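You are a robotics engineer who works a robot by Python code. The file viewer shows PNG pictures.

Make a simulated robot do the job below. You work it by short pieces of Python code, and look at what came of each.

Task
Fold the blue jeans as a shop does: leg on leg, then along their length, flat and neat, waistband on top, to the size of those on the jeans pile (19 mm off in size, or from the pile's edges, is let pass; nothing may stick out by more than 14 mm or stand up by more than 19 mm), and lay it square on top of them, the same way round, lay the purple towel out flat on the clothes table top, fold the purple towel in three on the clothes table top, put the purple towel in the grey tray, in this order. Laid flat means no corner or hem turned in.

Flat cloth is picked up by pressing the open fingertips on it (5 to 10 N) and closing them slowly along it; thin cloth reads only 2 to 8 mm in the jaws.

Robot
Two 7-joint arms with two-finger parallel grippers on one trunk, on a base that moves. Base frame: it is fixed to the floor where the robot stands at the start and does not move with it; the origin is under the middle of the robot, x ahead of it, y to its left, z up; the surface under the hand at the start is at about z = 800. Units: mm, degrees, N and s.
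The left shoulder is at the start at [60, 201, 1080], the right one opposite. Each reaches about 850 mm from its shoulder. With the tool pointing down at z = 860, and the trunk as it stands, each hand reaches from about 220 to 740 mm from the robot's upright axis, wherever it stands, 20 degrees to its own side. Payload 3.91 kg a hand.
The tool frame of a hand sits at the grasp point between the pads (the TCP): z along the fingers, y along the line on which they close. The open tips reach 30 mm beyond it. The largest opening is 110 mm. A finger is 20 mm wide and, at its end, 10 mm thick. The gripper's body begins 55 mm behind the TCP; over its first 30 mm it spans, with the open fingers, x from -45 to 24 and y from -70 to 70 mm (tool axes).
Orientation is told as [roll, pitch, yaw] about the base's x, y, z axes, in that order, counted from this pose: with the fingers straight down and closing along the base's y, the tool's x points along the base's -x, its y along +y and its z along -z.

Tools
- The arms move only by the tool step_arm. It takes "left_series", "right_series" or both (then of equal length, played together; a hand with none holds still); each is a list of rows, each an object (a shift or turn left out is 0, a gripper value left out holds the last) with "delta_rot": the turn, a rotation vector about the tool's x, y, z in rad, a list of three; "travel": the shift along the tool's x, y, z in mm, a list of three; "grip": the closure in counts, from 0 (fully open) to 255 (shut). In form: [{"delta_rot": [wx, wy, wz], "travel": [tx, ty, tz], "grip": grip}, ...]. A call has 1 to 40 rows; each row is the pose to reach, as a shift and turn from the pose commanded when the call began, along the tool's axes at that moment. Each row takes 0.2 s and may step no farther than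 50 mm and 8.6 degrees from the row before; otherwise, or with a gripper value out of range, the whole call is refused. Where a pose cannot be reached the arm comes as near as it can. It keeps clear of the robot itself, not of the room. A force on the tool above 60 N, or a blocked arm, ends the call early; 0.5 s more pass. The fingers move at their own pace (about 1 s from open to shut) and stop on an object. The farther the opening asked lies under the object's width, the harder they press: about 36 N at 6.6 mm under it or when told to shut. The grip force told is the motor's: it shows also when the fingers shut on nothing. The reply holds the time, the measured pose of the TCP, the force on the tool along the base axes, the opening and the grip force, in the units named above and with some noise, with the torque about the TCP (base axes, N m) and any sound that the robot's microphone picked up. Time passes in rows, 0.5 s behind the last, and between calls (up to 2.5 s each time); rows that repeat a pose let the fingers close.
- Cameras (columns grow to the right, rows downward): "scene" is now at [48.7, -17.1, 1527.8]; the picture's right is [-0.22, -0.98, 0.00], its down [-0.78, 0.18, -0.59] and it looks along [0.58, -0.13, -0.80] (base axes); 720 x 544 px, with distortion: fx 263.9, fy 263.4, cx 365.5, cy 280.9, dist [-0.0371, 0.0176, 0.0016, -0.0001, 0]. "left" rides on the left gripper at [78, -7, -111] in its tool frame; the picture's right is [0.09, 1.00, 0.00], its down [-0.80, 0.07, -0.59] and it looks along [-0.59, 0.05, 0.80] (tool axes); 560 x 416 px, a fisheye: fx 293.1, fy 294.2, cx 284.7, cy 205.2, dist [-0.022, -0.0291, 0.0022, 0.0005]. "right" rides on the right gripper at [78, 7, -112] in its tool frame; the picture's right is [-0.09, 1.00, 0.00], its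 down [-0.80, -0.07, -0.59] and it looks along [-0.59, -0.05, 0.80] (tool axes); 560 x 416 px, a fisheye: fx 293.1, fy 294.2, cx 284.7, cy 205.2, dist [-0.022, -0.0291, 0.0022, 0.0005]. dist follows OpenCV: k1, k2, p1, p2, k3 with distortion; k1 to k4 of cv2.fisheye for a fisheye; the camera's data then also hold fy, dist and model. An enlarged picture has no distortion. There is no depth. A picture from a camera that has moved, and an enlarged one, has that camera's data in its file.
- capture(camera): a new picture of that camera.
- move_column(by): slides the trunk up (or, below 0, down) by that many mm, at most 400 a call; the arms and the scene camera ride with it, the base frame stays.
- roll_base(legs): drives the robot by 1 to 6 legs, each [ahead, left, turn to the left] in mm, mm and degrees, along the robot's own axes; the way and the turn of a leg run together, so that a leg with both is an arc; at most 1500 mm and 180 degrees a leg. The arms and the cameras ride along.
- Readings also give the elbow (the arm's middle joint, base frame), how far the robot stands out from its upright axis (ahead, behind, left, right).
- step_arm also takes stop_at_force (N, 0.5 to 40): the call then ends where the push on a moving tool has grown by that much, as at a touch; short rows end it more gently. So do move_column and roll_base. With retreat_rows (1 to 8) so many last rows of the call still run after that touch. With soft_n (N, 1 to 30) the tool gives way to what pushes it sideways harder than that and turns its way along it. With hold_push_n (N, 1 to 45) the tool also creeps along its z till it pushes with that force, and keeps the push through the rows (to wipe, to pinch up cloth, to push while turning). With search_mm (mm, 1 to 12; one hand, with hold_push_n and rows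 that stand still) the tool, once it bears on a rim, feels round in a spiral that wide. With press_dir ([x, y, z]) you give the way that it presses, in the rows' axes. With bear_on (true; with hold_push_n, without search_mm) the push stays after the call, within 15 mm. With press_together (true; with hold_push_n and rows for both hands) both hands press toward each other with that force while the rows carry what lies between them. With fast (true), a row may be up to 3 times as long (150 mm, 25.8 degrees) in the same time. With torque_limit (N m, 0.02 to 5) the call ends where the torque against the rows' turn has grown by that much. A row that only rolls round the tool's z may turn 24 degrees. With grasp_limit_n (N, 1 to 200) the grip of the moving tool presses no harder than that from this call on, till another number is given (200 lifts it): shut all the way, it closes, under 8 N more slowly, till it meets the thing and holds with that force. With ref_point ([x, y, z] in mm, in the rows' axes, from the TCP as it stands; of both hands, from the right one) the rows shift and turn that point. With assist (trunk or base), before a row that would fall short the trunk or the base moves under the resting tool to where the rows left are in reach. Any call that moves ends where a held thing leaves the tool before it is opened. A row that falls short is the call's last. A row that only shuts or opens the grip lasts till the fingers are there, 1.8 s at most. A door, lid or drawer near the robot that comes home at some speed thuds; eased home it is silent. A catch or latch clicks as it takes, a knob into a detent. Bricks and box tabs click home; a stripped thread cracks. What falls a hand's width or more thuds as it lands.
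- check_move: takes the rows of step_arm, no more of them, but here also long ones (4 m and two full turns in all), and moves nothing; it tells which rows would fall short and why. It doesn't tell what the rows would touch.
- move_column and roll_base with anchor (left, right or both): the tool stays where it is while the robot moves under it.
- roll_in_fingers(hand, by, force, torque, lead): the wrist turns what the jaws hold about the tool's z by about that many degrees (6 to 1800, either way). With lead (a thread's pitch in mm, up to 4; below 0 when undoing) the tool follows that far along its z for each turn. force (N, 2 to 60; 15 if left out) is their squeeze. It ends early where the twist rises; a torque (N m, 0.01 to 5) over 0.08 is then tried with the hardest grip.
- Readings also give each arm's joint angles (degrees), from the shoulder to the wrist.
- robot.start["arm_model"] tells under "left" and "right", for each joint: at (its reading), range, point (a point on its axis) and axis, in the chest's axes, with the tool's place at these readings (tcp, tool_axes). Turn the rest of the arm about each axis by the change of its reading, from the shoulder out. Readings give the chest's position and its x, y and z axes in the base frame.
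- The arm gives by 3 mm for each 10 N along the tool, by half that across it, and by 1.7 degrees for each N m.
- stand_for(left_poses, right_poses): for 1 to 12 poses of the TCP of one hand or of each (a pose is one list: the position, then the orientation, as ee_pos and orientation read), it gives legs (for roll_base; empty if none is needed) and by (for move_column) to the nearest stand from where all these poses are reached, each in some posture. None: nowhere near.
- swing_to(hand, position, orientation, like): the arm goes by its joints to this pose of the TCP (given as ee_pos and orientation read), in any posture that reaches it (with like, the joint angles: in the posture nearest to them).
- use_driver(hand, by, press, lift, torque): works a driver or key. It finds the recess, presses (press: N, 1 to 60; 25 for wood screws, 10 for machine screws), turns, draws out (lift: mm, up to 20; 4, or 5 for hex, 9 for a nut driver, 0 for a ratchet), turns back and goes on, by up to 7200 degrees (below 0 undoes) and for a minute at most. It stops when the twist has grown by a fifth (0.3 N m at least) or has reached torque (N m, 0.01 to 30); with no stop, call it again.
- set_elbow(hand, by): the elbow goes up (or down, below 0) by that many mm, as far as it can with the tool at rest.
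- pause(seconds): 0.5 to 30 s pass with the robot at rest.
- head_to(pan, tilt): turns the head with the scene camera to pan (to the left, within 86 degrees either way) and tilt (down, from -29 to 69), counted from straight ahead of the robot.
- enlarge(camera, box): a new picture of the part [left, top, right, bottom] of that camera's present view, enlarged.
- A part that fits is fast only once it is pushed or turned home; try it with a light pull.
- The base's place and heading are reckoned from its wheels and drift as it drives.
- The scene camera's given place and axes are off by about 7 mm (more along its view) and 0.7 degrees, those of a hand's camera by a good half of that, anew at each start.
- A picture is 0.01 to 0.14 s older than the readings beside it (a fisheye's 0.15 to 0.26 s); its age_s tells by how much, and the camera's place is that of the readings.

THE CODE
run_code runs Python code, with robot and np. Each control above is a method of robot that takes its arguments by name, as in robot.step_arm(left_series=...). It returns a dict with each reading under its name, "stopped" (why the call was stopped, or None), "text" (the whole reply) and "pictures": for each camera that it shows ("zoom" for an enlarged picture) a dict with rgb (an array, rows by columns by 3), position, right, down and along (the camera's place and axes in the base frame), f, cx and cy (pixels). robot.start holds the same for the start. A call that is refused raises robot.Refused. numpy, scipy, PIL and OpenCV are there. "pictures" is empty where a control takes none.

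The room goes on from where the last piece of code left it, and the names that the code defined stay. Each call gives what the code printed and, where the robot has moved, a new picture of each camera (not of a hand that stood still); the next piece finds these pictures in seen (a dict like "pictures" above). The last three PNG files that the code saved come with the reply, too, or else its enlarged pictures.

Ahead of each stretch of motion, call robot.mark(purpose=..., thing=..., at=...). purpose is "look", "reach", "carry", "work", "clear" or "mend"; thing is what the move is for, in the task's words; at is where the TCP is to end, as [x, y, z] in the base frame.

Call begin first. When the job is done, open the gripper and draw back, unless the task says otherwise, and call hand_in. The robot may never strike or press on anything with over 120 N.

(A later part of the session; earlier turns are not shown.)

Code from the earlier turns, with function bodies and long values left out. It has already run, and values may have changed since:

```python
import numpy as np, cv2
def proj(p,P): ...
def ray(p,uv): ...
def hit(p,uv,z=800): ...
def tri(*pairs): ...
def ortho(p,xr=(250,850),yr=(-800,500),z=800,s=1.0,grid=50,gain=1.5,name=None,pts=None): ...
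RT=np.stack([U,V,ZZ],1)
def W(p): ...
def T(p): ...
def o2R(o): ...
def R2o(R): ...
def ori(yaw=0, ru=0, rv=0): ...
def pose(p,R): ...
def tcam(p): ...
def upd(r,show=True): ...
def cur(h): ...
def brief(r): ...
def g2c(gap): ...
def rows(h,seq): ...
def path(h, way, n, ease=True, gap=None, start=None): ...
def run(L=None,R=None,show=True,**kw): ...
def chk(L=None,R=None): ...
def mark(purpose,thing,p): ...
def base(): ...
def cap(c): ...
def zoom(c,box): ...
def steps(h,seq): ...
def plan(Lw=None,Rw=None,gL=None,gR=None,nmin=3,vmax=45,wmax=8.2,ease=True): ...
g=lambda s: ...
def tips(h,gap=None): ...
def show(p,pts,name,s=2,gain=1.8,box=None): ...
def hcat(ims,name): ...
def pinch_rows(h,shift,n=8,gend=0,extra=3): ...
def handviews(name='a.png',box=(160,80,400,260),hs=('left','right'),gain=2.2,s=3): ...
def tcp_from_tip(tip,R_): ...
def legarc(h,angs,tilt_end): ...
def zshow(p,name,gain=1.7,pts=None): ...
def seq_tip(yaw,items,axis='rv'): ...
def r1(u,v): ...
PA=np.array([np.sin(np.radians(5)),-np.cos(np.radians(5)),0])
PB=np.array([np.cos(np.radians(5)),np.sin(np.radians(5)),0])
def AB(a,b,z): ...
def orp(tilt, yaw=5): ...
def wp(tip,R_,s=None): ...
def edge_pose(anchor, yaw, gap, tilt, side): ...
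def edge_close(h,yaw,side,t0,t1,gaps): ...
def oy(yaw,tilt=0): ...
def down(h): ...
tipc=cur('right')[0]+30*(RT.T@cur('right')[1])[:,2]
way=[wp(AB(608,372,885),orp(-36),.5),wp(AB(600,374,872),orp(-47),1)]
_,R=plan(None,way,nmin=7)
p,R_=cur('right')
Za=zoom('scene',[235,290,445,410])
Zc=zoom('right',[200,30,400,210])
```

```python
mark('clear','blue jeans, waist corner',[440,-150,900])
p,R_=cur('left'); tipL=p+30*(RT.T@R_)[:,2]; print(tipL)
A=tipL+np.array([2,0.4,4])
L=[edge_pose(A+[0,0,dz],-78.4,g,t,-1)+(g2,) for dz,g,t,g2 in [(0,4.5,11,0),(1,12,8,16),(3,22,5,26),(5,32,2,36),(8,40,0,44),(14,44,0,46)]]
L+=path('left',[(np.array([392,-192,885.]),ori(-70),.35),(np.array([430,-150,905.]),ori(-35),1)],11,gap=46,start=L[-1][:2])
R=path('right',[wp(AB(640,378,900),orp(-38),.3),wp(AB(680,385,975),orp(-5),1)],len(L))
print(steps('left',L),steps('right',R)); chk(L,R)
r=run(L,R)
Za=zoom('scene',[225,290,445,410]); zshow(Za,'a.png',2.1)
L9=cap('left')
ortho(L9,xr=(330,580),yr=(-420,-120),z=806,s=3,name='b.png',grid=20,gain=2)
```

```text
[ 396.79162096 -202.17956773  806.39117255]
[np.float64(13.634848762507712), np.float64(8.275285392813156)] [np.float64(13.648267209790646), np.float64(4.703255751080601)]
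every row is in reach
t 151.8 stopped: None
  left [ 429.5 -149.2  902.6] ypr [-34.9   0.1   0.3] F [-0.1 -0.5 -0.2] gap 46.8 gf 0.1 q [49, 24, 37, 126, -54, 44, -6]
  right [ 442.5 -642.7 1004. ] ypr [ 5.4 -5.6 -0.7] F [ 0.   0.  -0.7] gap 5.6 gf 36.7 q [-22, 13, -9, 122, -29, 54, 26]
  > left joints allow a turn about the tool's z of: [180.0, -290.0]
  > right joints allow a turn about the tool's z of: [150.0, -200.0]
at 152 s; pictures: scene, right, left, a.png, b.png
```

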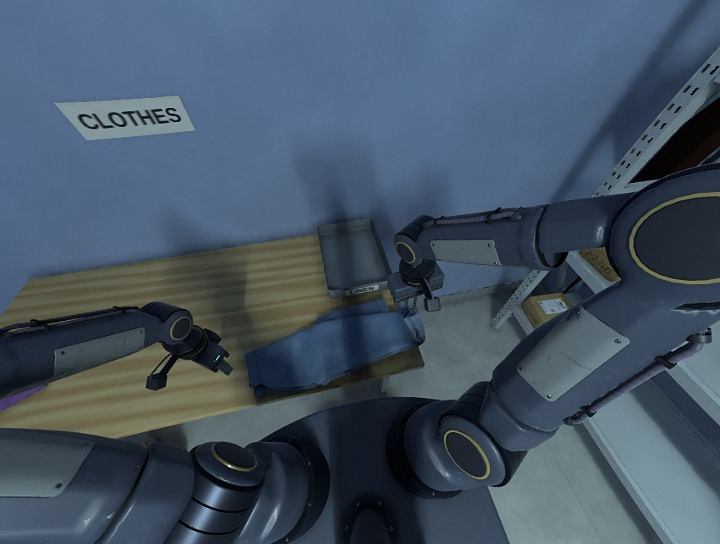

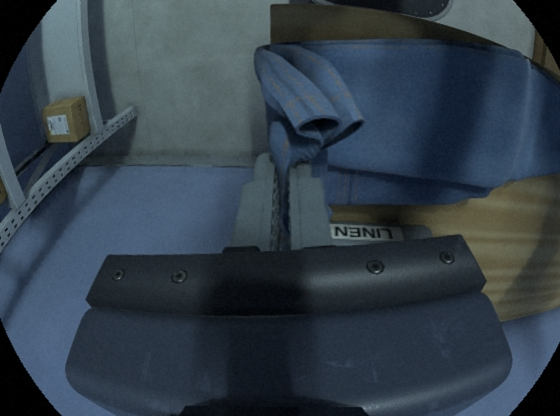

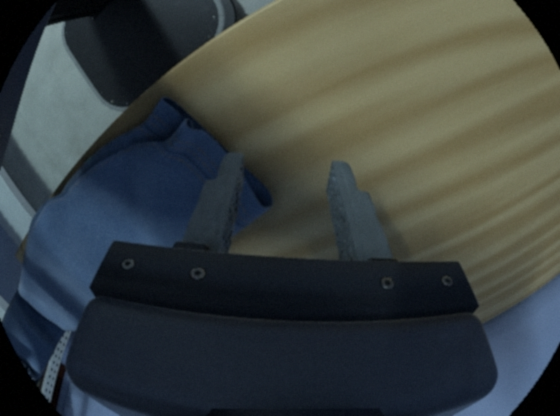

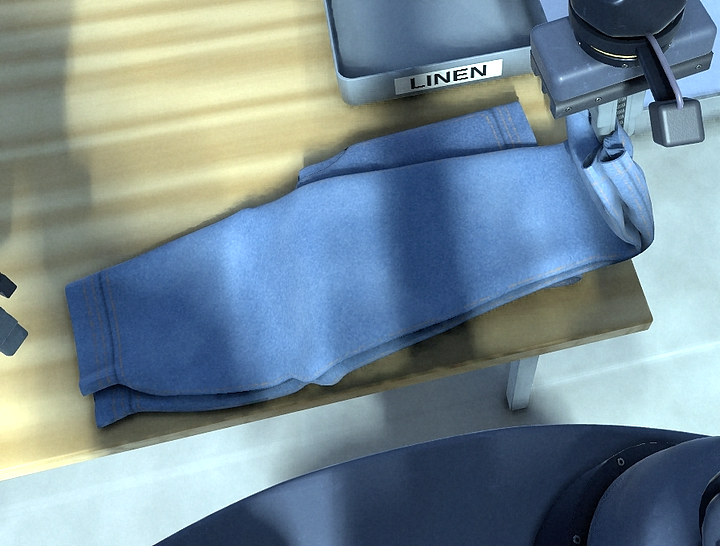

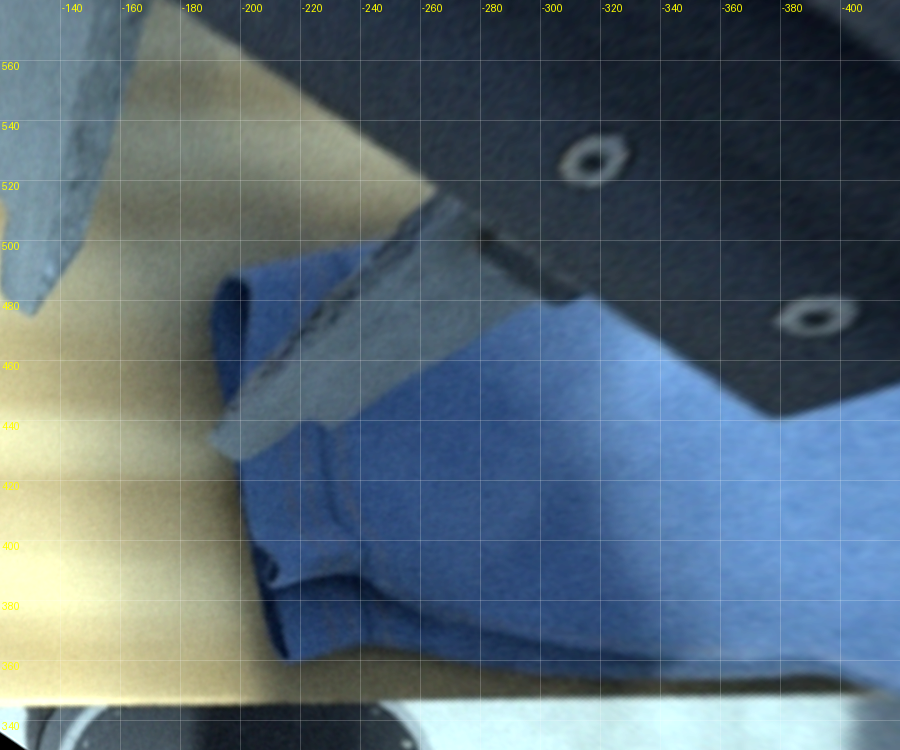

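```python
ortho(Za,xr=(330,590),yr=(-690,-160),z=808,s=2.6,name='a.png',grid=20,gain=2)
ortho(Za,xr=(330,590),yr=(-690,-160),z=852,s=2.6,name='b.png',grid=20,gain=2)
Zc=zoom('left',[110,70,300,240]); Zd=zoom('scene',[238,340,308,405]); hcat([zshow(Zc,None,2.4),zshow(Zd,None,2.2)],'c.png')
```

```text
at 156 s; pictures: a.png, b.png, c.png
```

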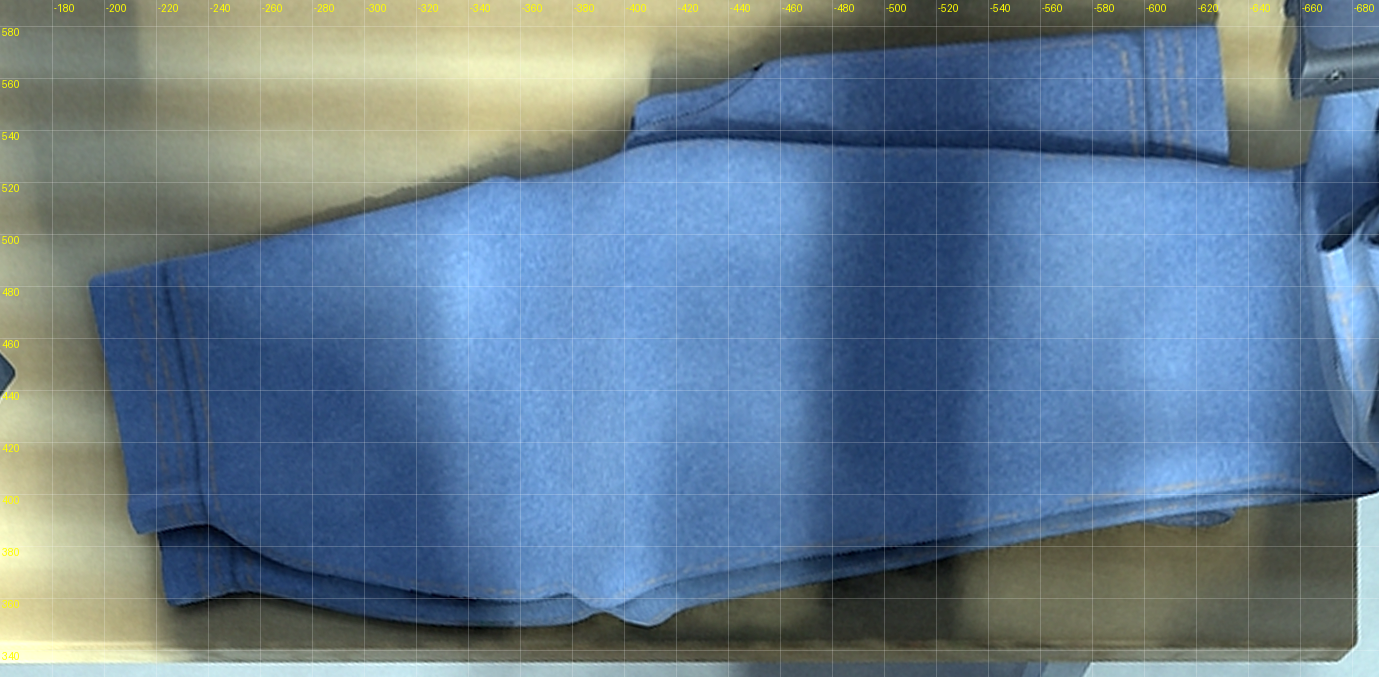

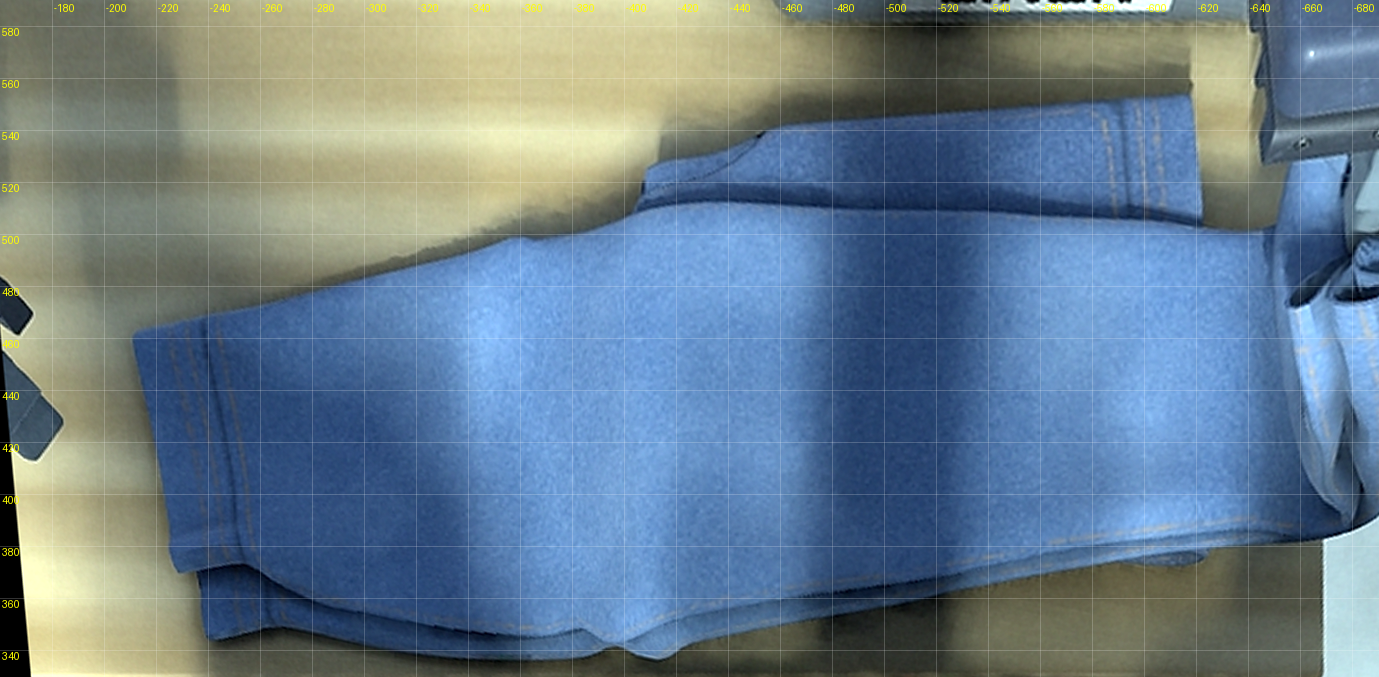

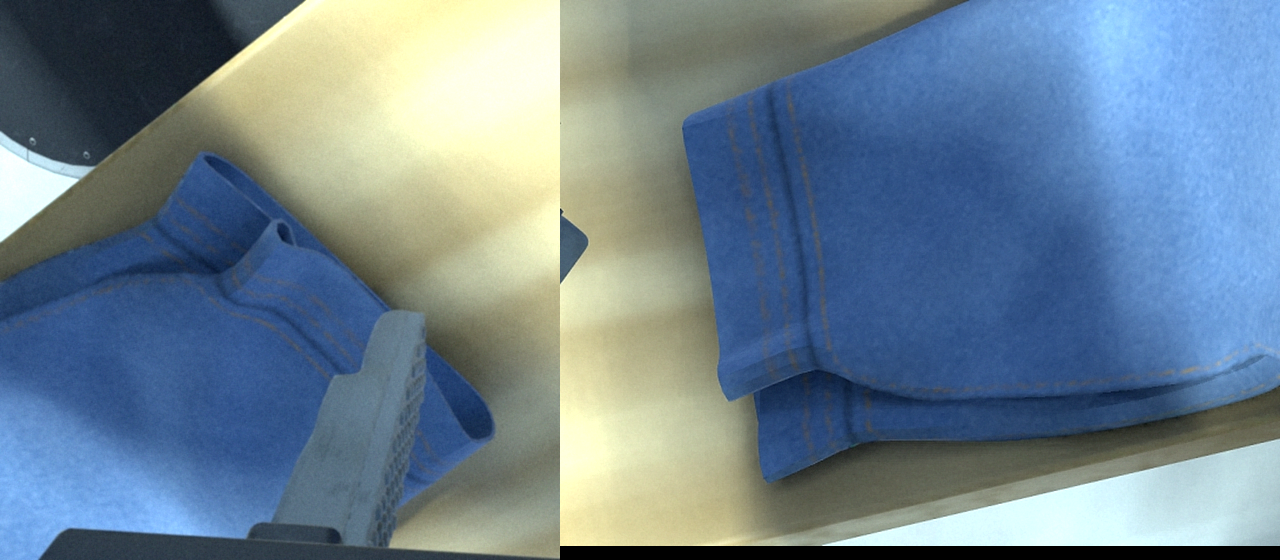

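```python
mark('reach','blue jeans, waistband',[432,-220,833])
A0=np.array([436.6,-240.7,805.8])
p1,R1_=edge_pose(A0+[0,0,26],11,46,5.7,1)
L,_=plan([(p1+[0,12,22],oy(0,-4),.7),(p1,R1_,1)],None,nmin=8); chk(L,None)
r=run(L,None)
L9=cap('left')
ortho(L9,xr=(340,520),yr=(-300,-140),z=808,s=4,name='b.png',grid=20,gain=2,pts=tips('left'))
```

```text
every row is in reach
t 158.5 stopped: None
  left [ 432.6 -215.2  859.2] ypr [11.3 -5.6 -1.2] F [-0.3 -0.1  0.2] gap 46.8 gf 0.0 q [33, 32, 24, 129, -60, 31, 54]
  right [ 442.5 -642.8 1003.8] ypr [ 5.4 -5.6 -0.7] F [ 0.   0.  -0.5] gap 5.6 gf 36.1 q [-22, 13, -9, 122, -29, 54, 27]
  > left joints allow a turn about the tool's z of: [240.0, -240.0]
at 159 s; pictures: scene, left, b.png
```

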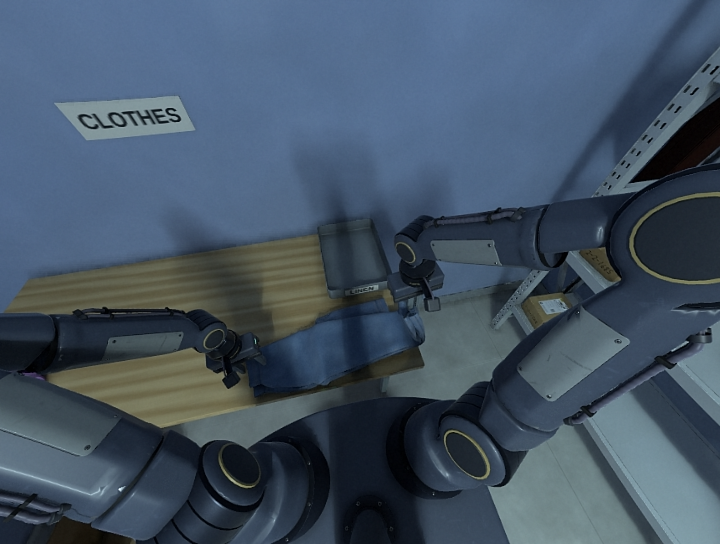

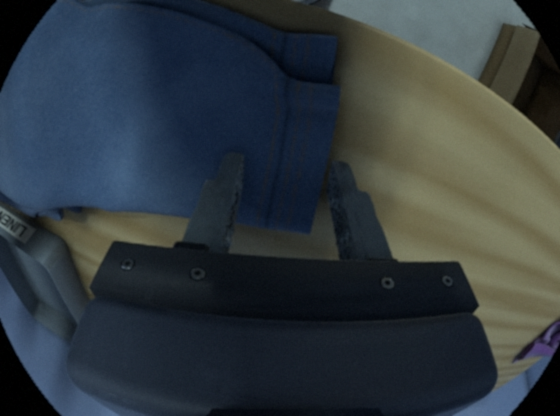

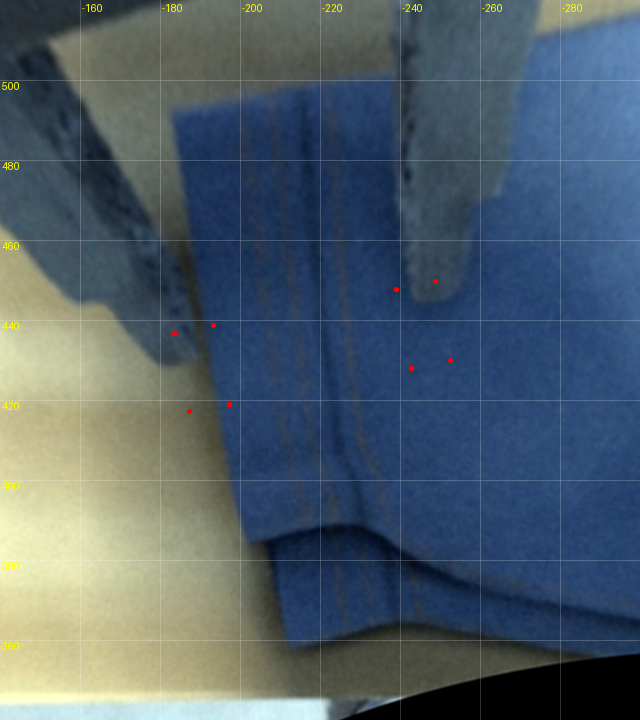

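```python
A0=np.array([437,-236,805.8])
p1,R1_=edge_pose(A0+[0,0,8],10,46.8,5.7,1)
L,_=plan([(p1,R1_)],None,nmin=4); run(L,None,show=False)
r=run([(p1,R1_,None)]*7,None,hold_push_n=9); print(tips('left').round(1)[[0,4,5]],r['left_ft_torque'])
Zc=zoom('left',[190,50,390,250]); I0=zshow(Zc,'b.png',2.4)
```

```text
t 162.5 stopped: None
  left [ 432.4 -211.   833.3] ypr [ 9.9 -5.7 -1. ] F [-0.1  0.7  9.8] gap 46.5 gf 0.1 q [31, 36, 20, 128, -66, 28, 56]
  right [ 442.4 -643.  1003.6] ypr [ 5.4 -5.6 -0.7] F [-0.   0.1 -0.5] gap 5.6 gf 36.4 q [-22, 13, -9, 122, -29, 54, 27]
  > left joints allow a turn about the tool's z of: [240.0, -240.0]
[[ 446.8 -235.1  805.8]
 [ 438.8 -189.5  801.1]
 [ 437.1 -179.7  800.1]] [-0.04, 0.03, 0.0]
at 163 s; pictures: scene, left, b.png
```

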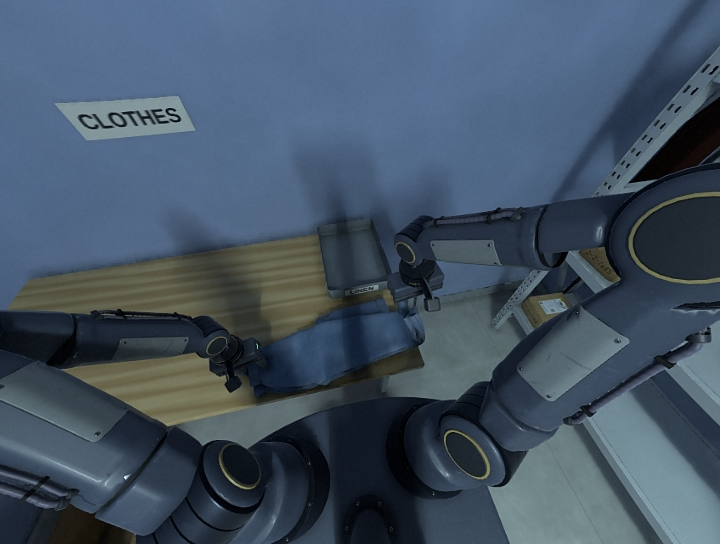

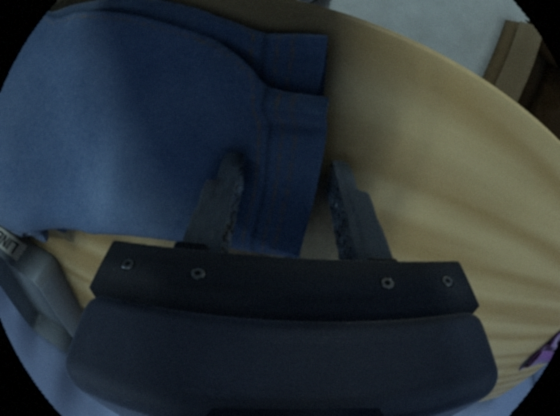

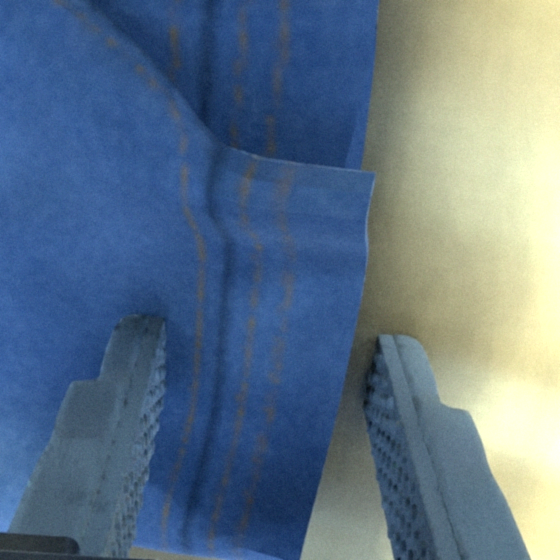

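```python
L=edge_close('left',10,1,5.9,11,[42,38,34,30,26,22,18,14,10,5,0,0,0,0])
r=run(L,None,hold_push_n=9)
Zc=zoom('left',[190,20,420,250]); zshow(Zc,'b.png',2.4)
Za=zoom('scene',[225,330,325,410]); zshow(Za,'a.png',2.1)
```

```text
t 165.7 stopped: None
  left [ 435.5 -226.9  834.8] ypr [ 10.  -10.5  -1.9] F [-0.2  2.2  8.5] gap 12.3 gf 35.2 q [34, 37, 23, 128, -62, 25, 52]
  right [ 442.2 -643.2 1004.1] ypr [ 5.4 -5.6 -0.7] F [ 0.1  0.2 -0.6] gap 5.6 gf 35.7 q [-22, 13, -9, 122, -29, 54, 26]
  > left joints allow a turn about the tool's z of: [230.0, -240.0]
at 166 s; pictures: scene, left, b.png, a.png
```

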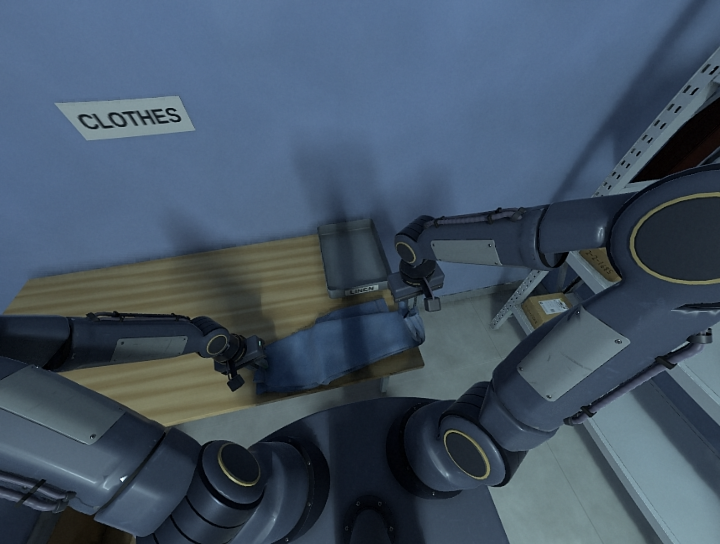

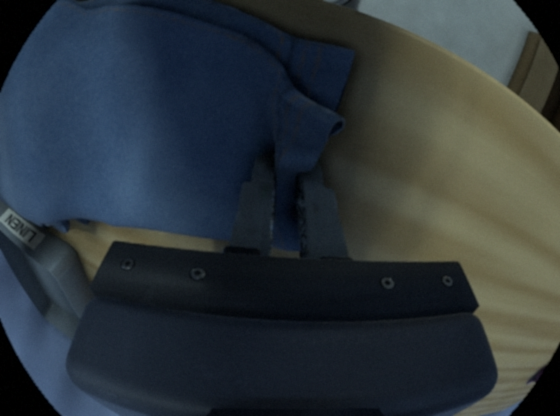

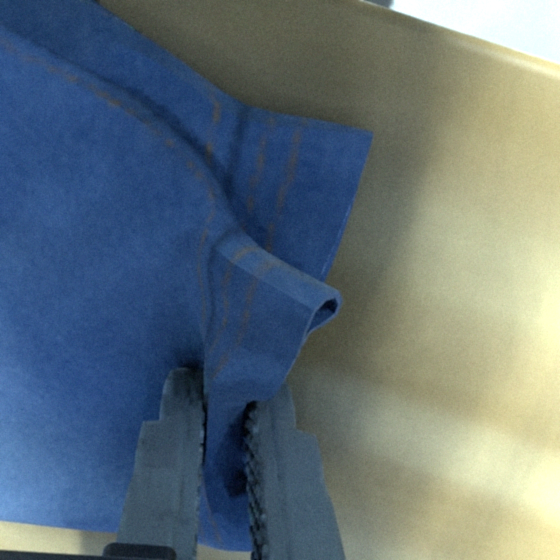

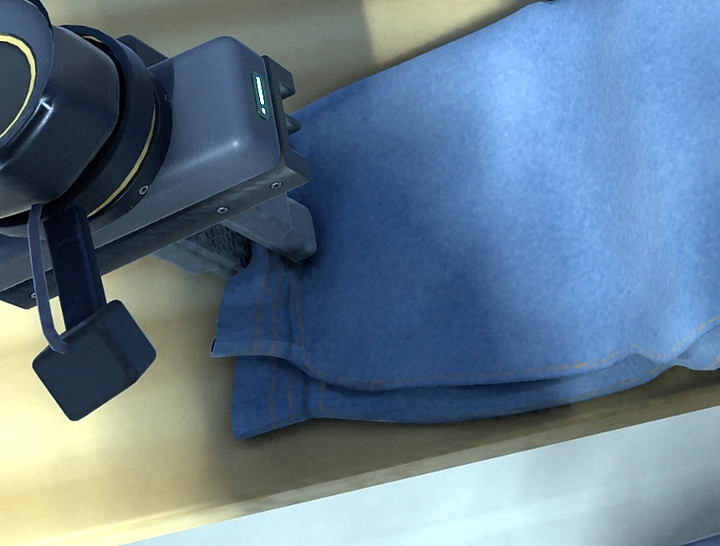

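```python
mark('carry','blue jeans, along the pile',tcp_from_tip(AB(243,450,890),orp(-40)))
Lw=[wp(AB(258,430,850),orp(-25,7),.5),wp(AB(243,450,890),orp(-40),1)]
Rw=[wp(AB(745,385,955),orp(20),.5),wp(AB(794,385,905),orp(42),1)]
L,R=plan(Lw,Rw,nmin=14); print(len(L)); chk(L,R)
r=run(L,R)
Za=zoom('scene',[225,290,475,410]); zshow(Za,'a.png',2.1)
ortho(Za,xr=(310,590),yr=(-720,-160),z=858,s=2.5,name='b.png',grid=20,gain=2)
```

```text
14
every row is in reach
t 169.2 stopped: None
  left [ 467.6 -184.6  910.5] ypr [  6.6 -39.7  -4.3] F [-0.6 -0.2  0.4] gap 7.0 gf 15.8 q [76, 44, 60, 113, -24, 50, -2]
  right [ 453.9 -777.5  927. ] ypr [ 6.4 41.8  4.6] F [-0.1  0.2 -0.3] gap 5.3 gf 35.6 q [28, 30, -14, 102, 22, 68, -57]
  > left joints allow a turn about the tool's z of: [210.0, -250.0]
  > right joints allow a turn about the tool's z of: [270.0, -190.0]
at 169 s; pictures: scene, right, left, a.png, b.png
```

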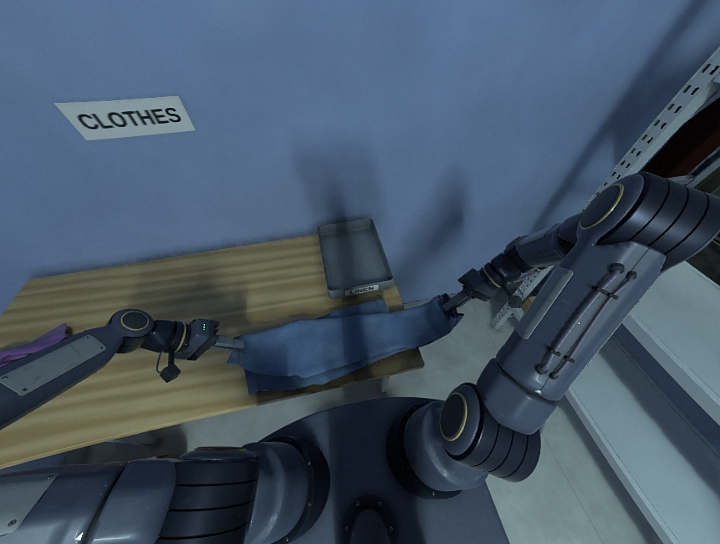

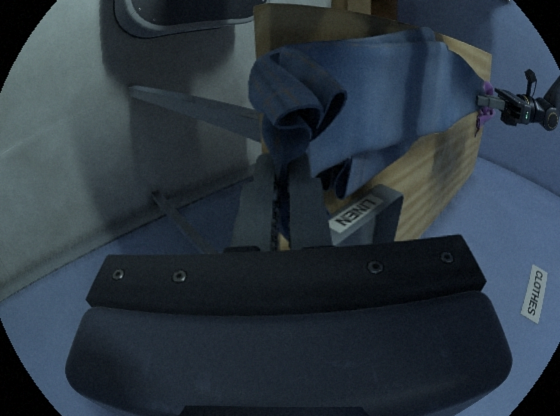

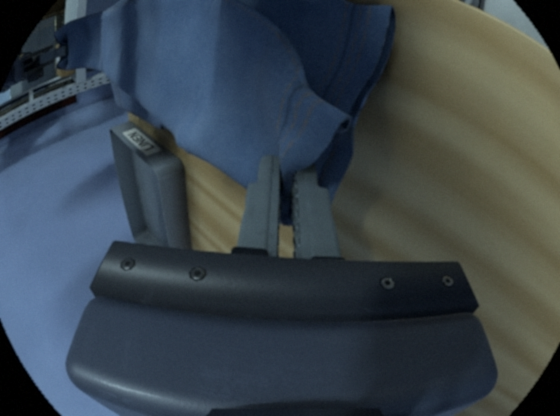

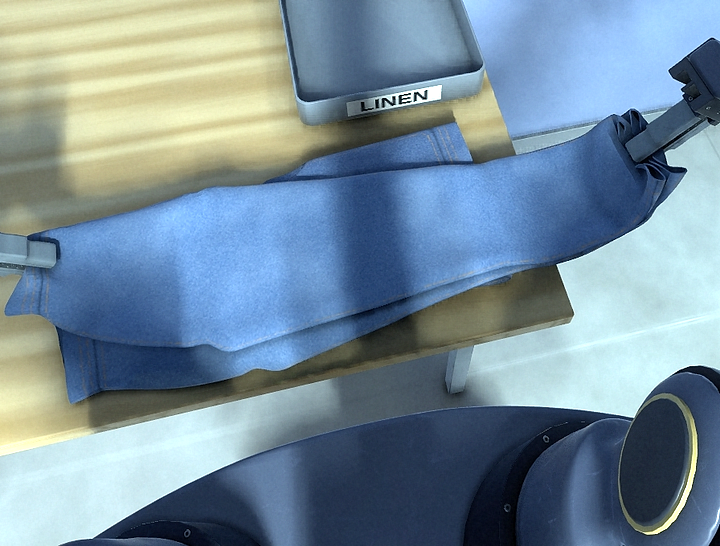

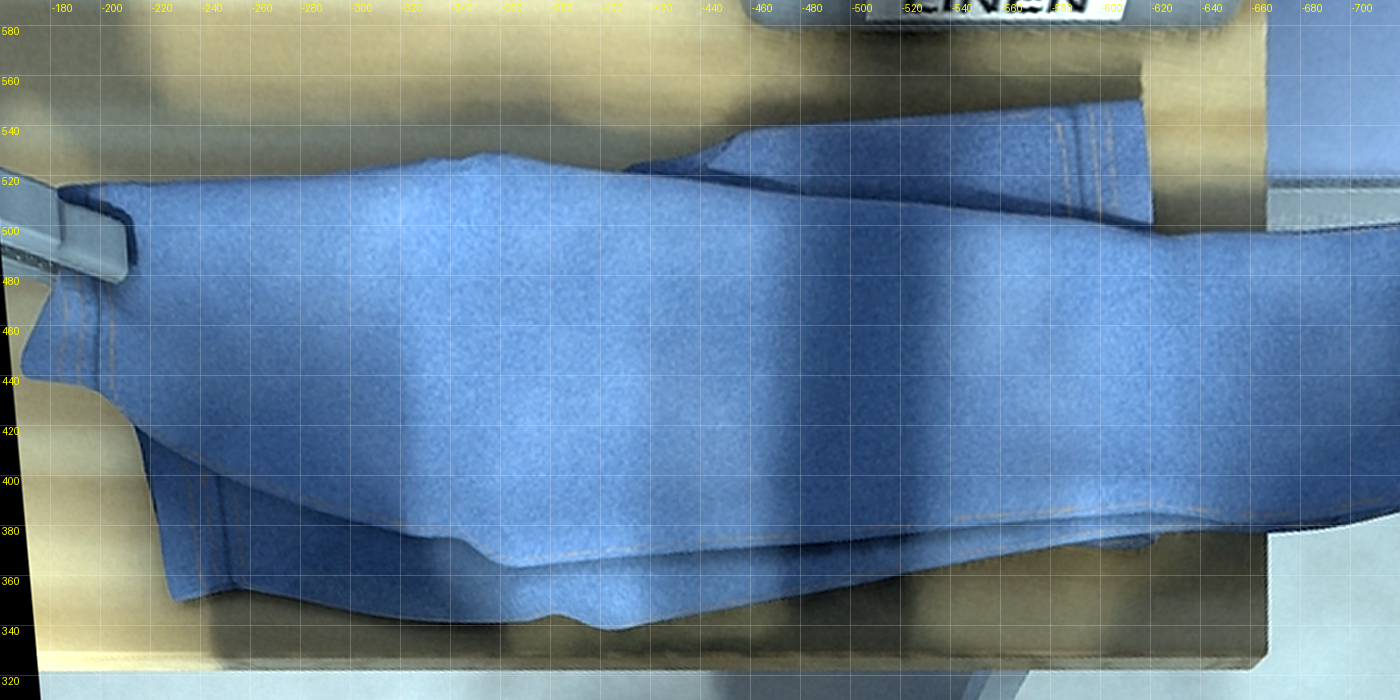

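```python
mark('mend','blue jeans, waistband',[435,-232,845])
Lw=[wp([452,-222,862],orp(-30,7),.5),wp([435,-237,822],orp(-14,10),1)]
Rw=[wp(AB(806,385,905),orp(43),.5),wp(AB(813,385,905),orp(44),1)]
L,R=plan(Lw,Rw,nmin=11); r=run(L,R)
Za=zoom('scene',[225,310,375,410]); zshow(Za,'a.png',2.1)
```

```text
t 172.4 stopped: None
  left [ 434.  -229.5  851. ] ypr [ 10.2 -13.9  -2.7] F [-0.2  0.2  0.5] gap 6.7 gf 14.4 q [39, 34, 27, 129, -54, 25, 43]
  right [ 455.8 -797.4  925.6] ypr [ 6.7 44.1  4.4] F [-0.1  1.6 -0.7] gap 5.3 gf 34.9 q [31, 32, -13, 98, 23, 72, -59]
  > left joints allow a turn about the tool's z of: [230.0, -240.0]
  > right joints allow a turn about the tool's z of: [270.0, -190.0]
at 172 s; pictures: scene, right, left, a.png
```

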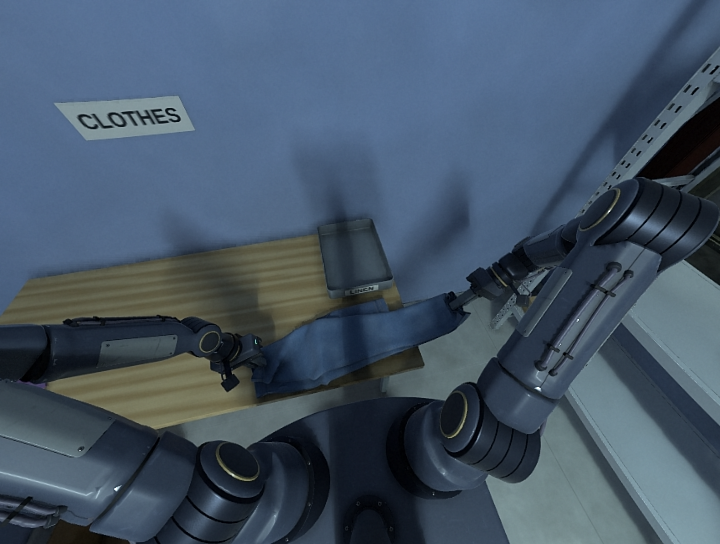

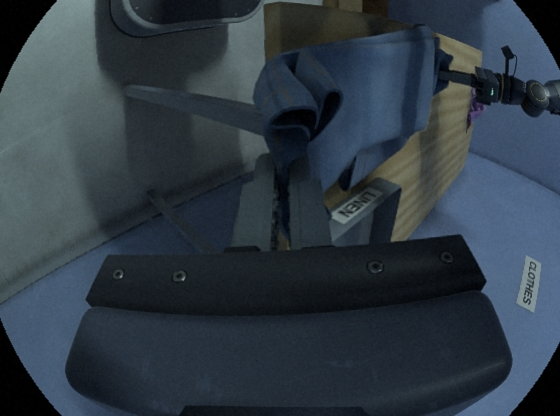

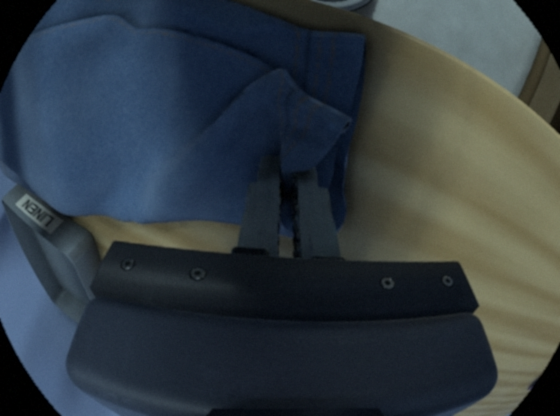

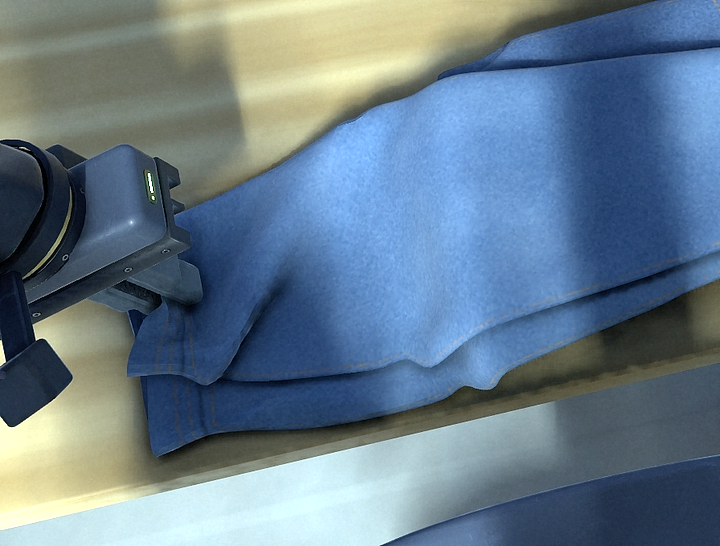

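```python
A=np.array([434,-241,812.])
L=[edge_pose(A+[0,0,dz],10,g,t,1)+(g2,) for dz,g,t,g2 in [(5,7,13,0),(0,7,10,0),(0,14,7,18),(0,24,4,28),(1,34,2,38),(4,44,0,48),(12,48,0,48),(28,48,0,48)]]
L+=path('left',[wp([428,-270,890],orp(-6),.4),wp(AB(445,362,885),orp(-10),1)],11,gap=lambda s:48*(1-s),start=L[-1][:2])
R=path('right',[wp(AB(760,385,930),orp(25))],len(L))
print(steps('left',L)); chk(L,R)
r=run(L,R)
Za=zoom('scene',[225,310,375,410]); zshow(Za,'a.png',2.1)
L9=cap('left')
ortho(L9,xr=(320,520),yr=(-520,-180),z=850,s=3,name='b.png',grid=20,gain=2,pts=tips('left'))
```

```text
[np.float64(32.67991649106093), np.float64(3.0000000000000027)]
every row is in reach
t 177.2 stopped: None
  left [ 399.  -406.7  914.7] ypr [  5.3 -10.   -0.7] F [0.2 0.2 0.3] gap 0.0 gf 25.2 q [-2, 35, 30, 130, -51, 34, 80]
  right [ 451.8 -736.   957.2] ypr [ 5.6 24.9  2.7] F [ 0.   0.  -0.5] gap 5.3 gf 35.0 q [11, 18, -15, 114, 10, 54, -36]
  > left joints allow a turn about the tool's z of: [270.0, -200.0]
  > right joints allow a turn about the tool's z of: [260.0, -150.0]
at 177 s; pictures: scene, right, left, a.png, b.png
```

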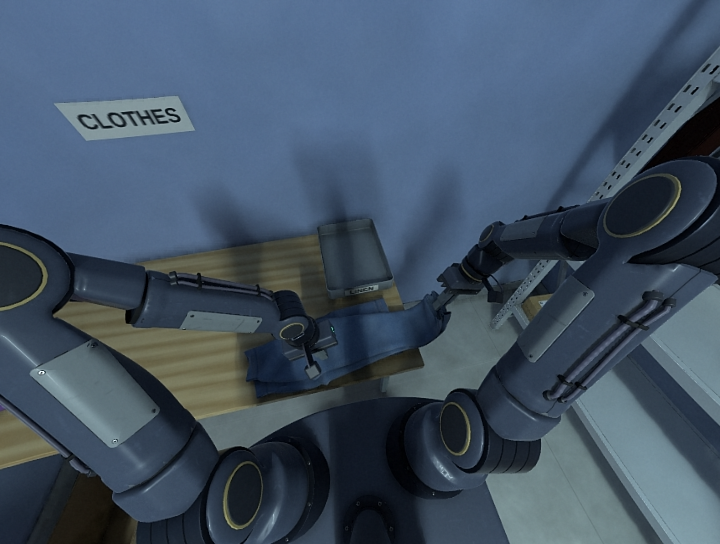

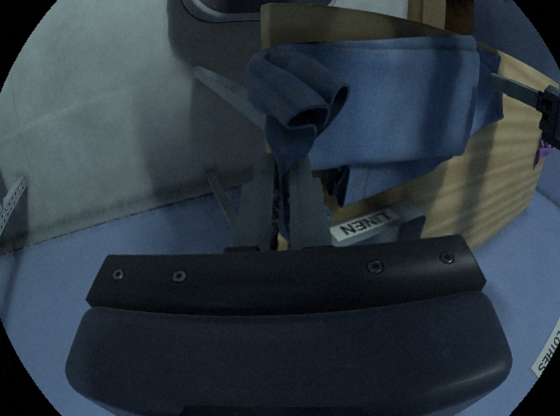

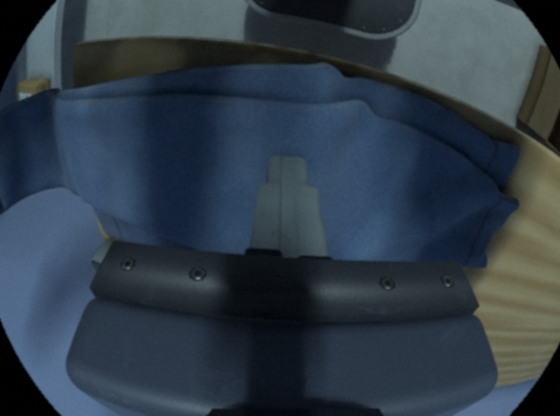

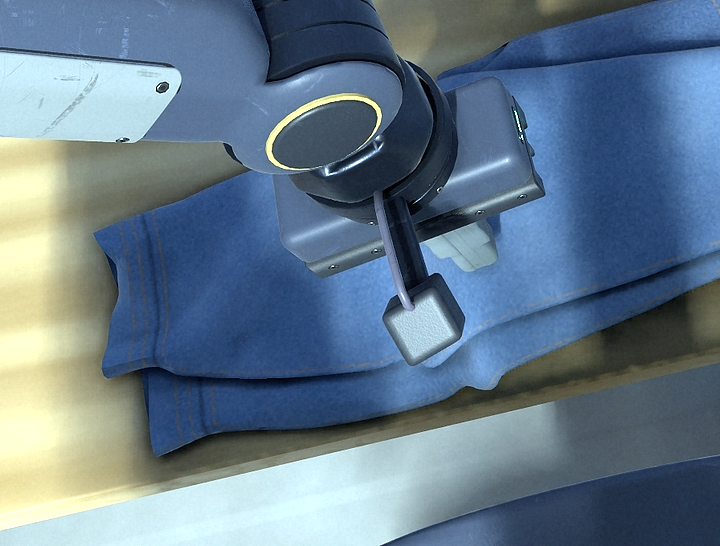

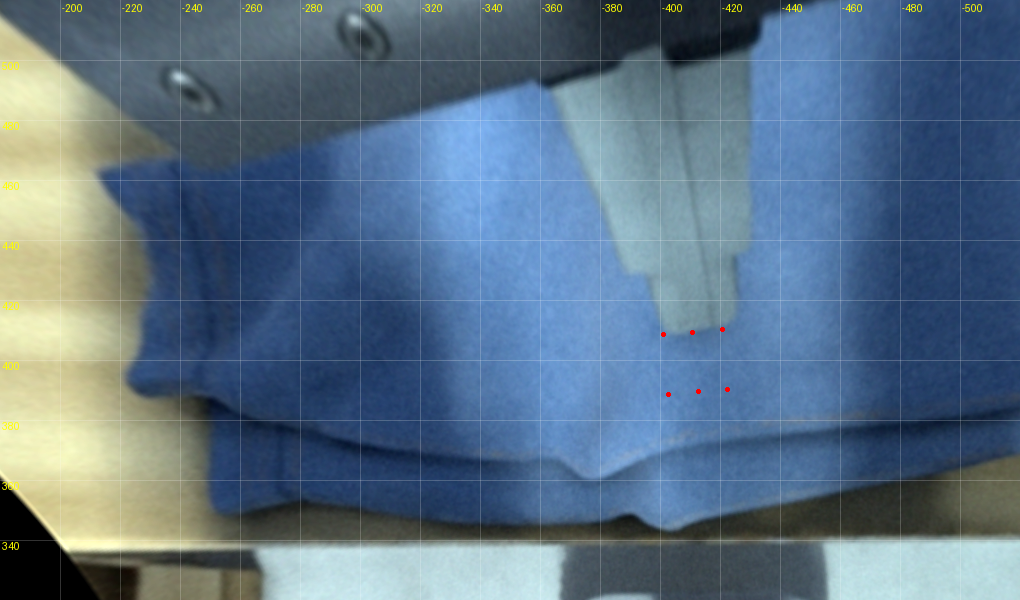

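```python
mark('mend','blue jeans, smooth the upper leg',[400,-580,888])
Rs=orp(-5)
L,_=plan([wp([410,-416,866],Rs)],None,nmin=4); run(L,None,show=False)
p,R_=cur('left')
r=run([(p+[0,0,-3*min(i,2)],R_,None) for i in range(1,8)],None,hold_push_n=4.5,press_dir=down('left'))
p,R_=cur('left')
r=run([(p+np.array([-22,-30,0])*i/9,R_,None) for i in range(1,10)],None,hold_push_n=4.5,press_dir=down('left'))
L9=cap('left')
ortho(L9,xr=(320,520),yr=(-560,-180),z=850,s=3,name='b.png',grid=20,gain=2,pts=tips('left'))
Za=zoom('scene',[225,310,375,410]); zshow(Za,'a.png',2.1)
```

```text
t 180.0 stopped: None
  left [ 410.3 -413.7  887. ] ypr [ 4.9 -5.1 -0.5] F [-0.4 -0.7  4.5] gap 0.0 gf 25.1 q [-8, 42, 24, 126, -57, 35, 85]
  right [ 450.9 -735.4  957.2] ypr [ 5.7 24.9  2.7] F [-0.1 -0.1 -0.5] gap 5.3 gf 34.9 q [11, 18, -15, 114, 10, 54, -36]
  > left joints allow a turn about the tool's z of: [270.0, -200.0]
t 182.2 stopped: None
  left [ 388.8 -442.3  887. ] ypr [ 4.8 -4.8 -0.7] F [2.4 2.4 5.1] gap 0.0 gf 25.6 q [-16, 44, 23, 127, -57, 35, 93]
  right [ 451.  -735.3  957.3] ypr [ 5.7 24.9  2.7] F [-0.1 -0.1 -0.4] gap 5.3 gf 35.2 q [11, 18, -15, 114, 10, 54, -36]
  > left joints allow a turn about the tool's z of: [280.0, -190.0]
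at 182 s; pictures: scene, left, b.png, a.png
```

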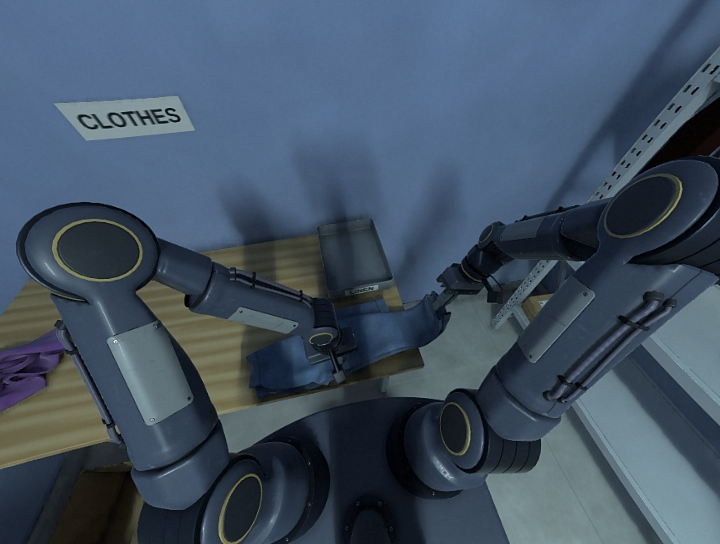

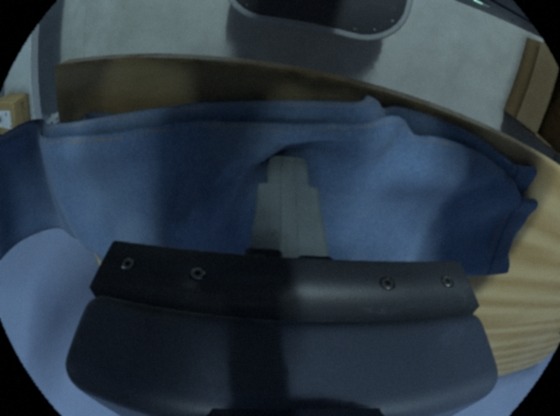

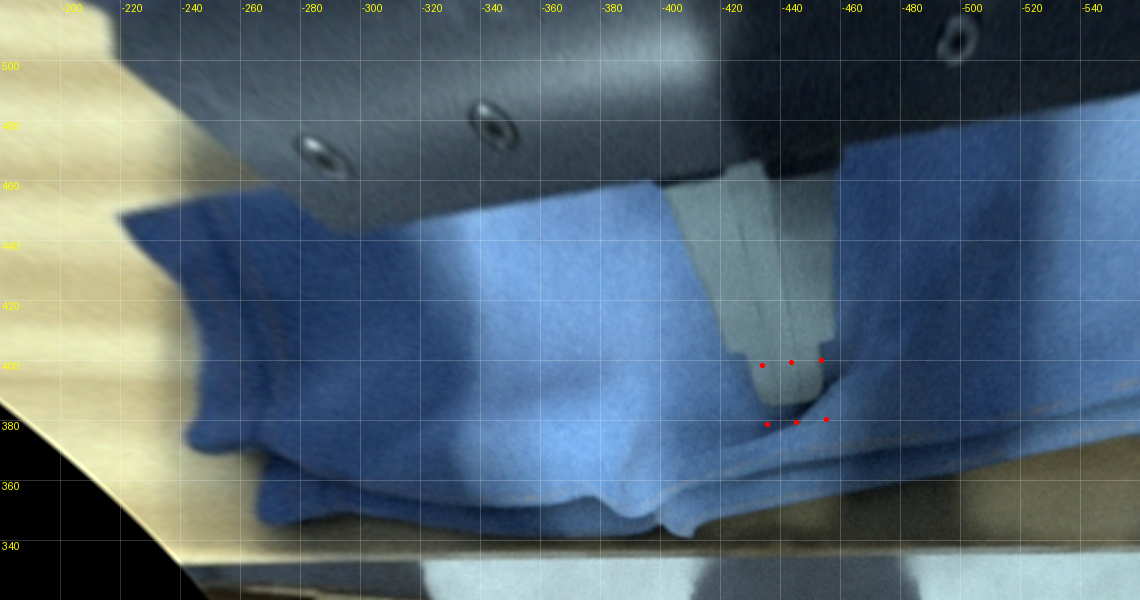

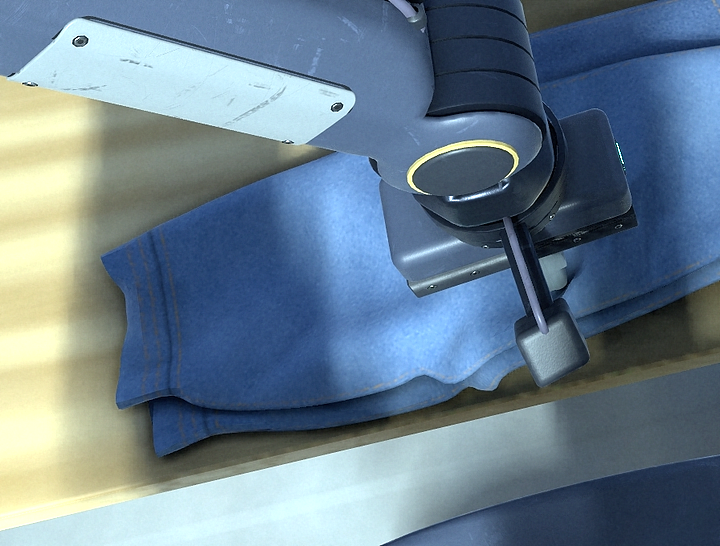

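```python
p,R_=cur('left'); print(p@PA,p@PB)
r=run([(p+(PA*155+PB*12)*i/26,R_,None) for i in range(1,27)],None,hold_push_n=5,press_dir=down('left'))
L9=cap('left')
Za=zoom('scene',[225,300,395,410]); zshow(Za,'a.png',2.1)
ortho(Za,xr=(320,560),yr=(-600,-180),z=830,s=3,name='b.png',grid=20,gain=2)
```

```text
474.507179754899 348.7832512622301
t 187.9 stopped: None
  left [ 413.3 -595.4  887.2] ypr [ 4.9 -4.7 -0.5] F [-0.2  3.6  4.4] gap 0.0 gf 24.7 q [-31, 60, 26, 100, -49, 46, 94]
  right [ 451.1 -735.5  957.2] ypr [ 5.6 24.9  2.7] F [ 0.  -0.1 -0.8] gap 5.3 gf 35.2 q [11, 18, -15, 114, 10, 54, -36]
  > left joints allow a turn about the tool's z of: [280.0, -160.0]
at 188 s; pictures: scene, left, a.png, b.png
```

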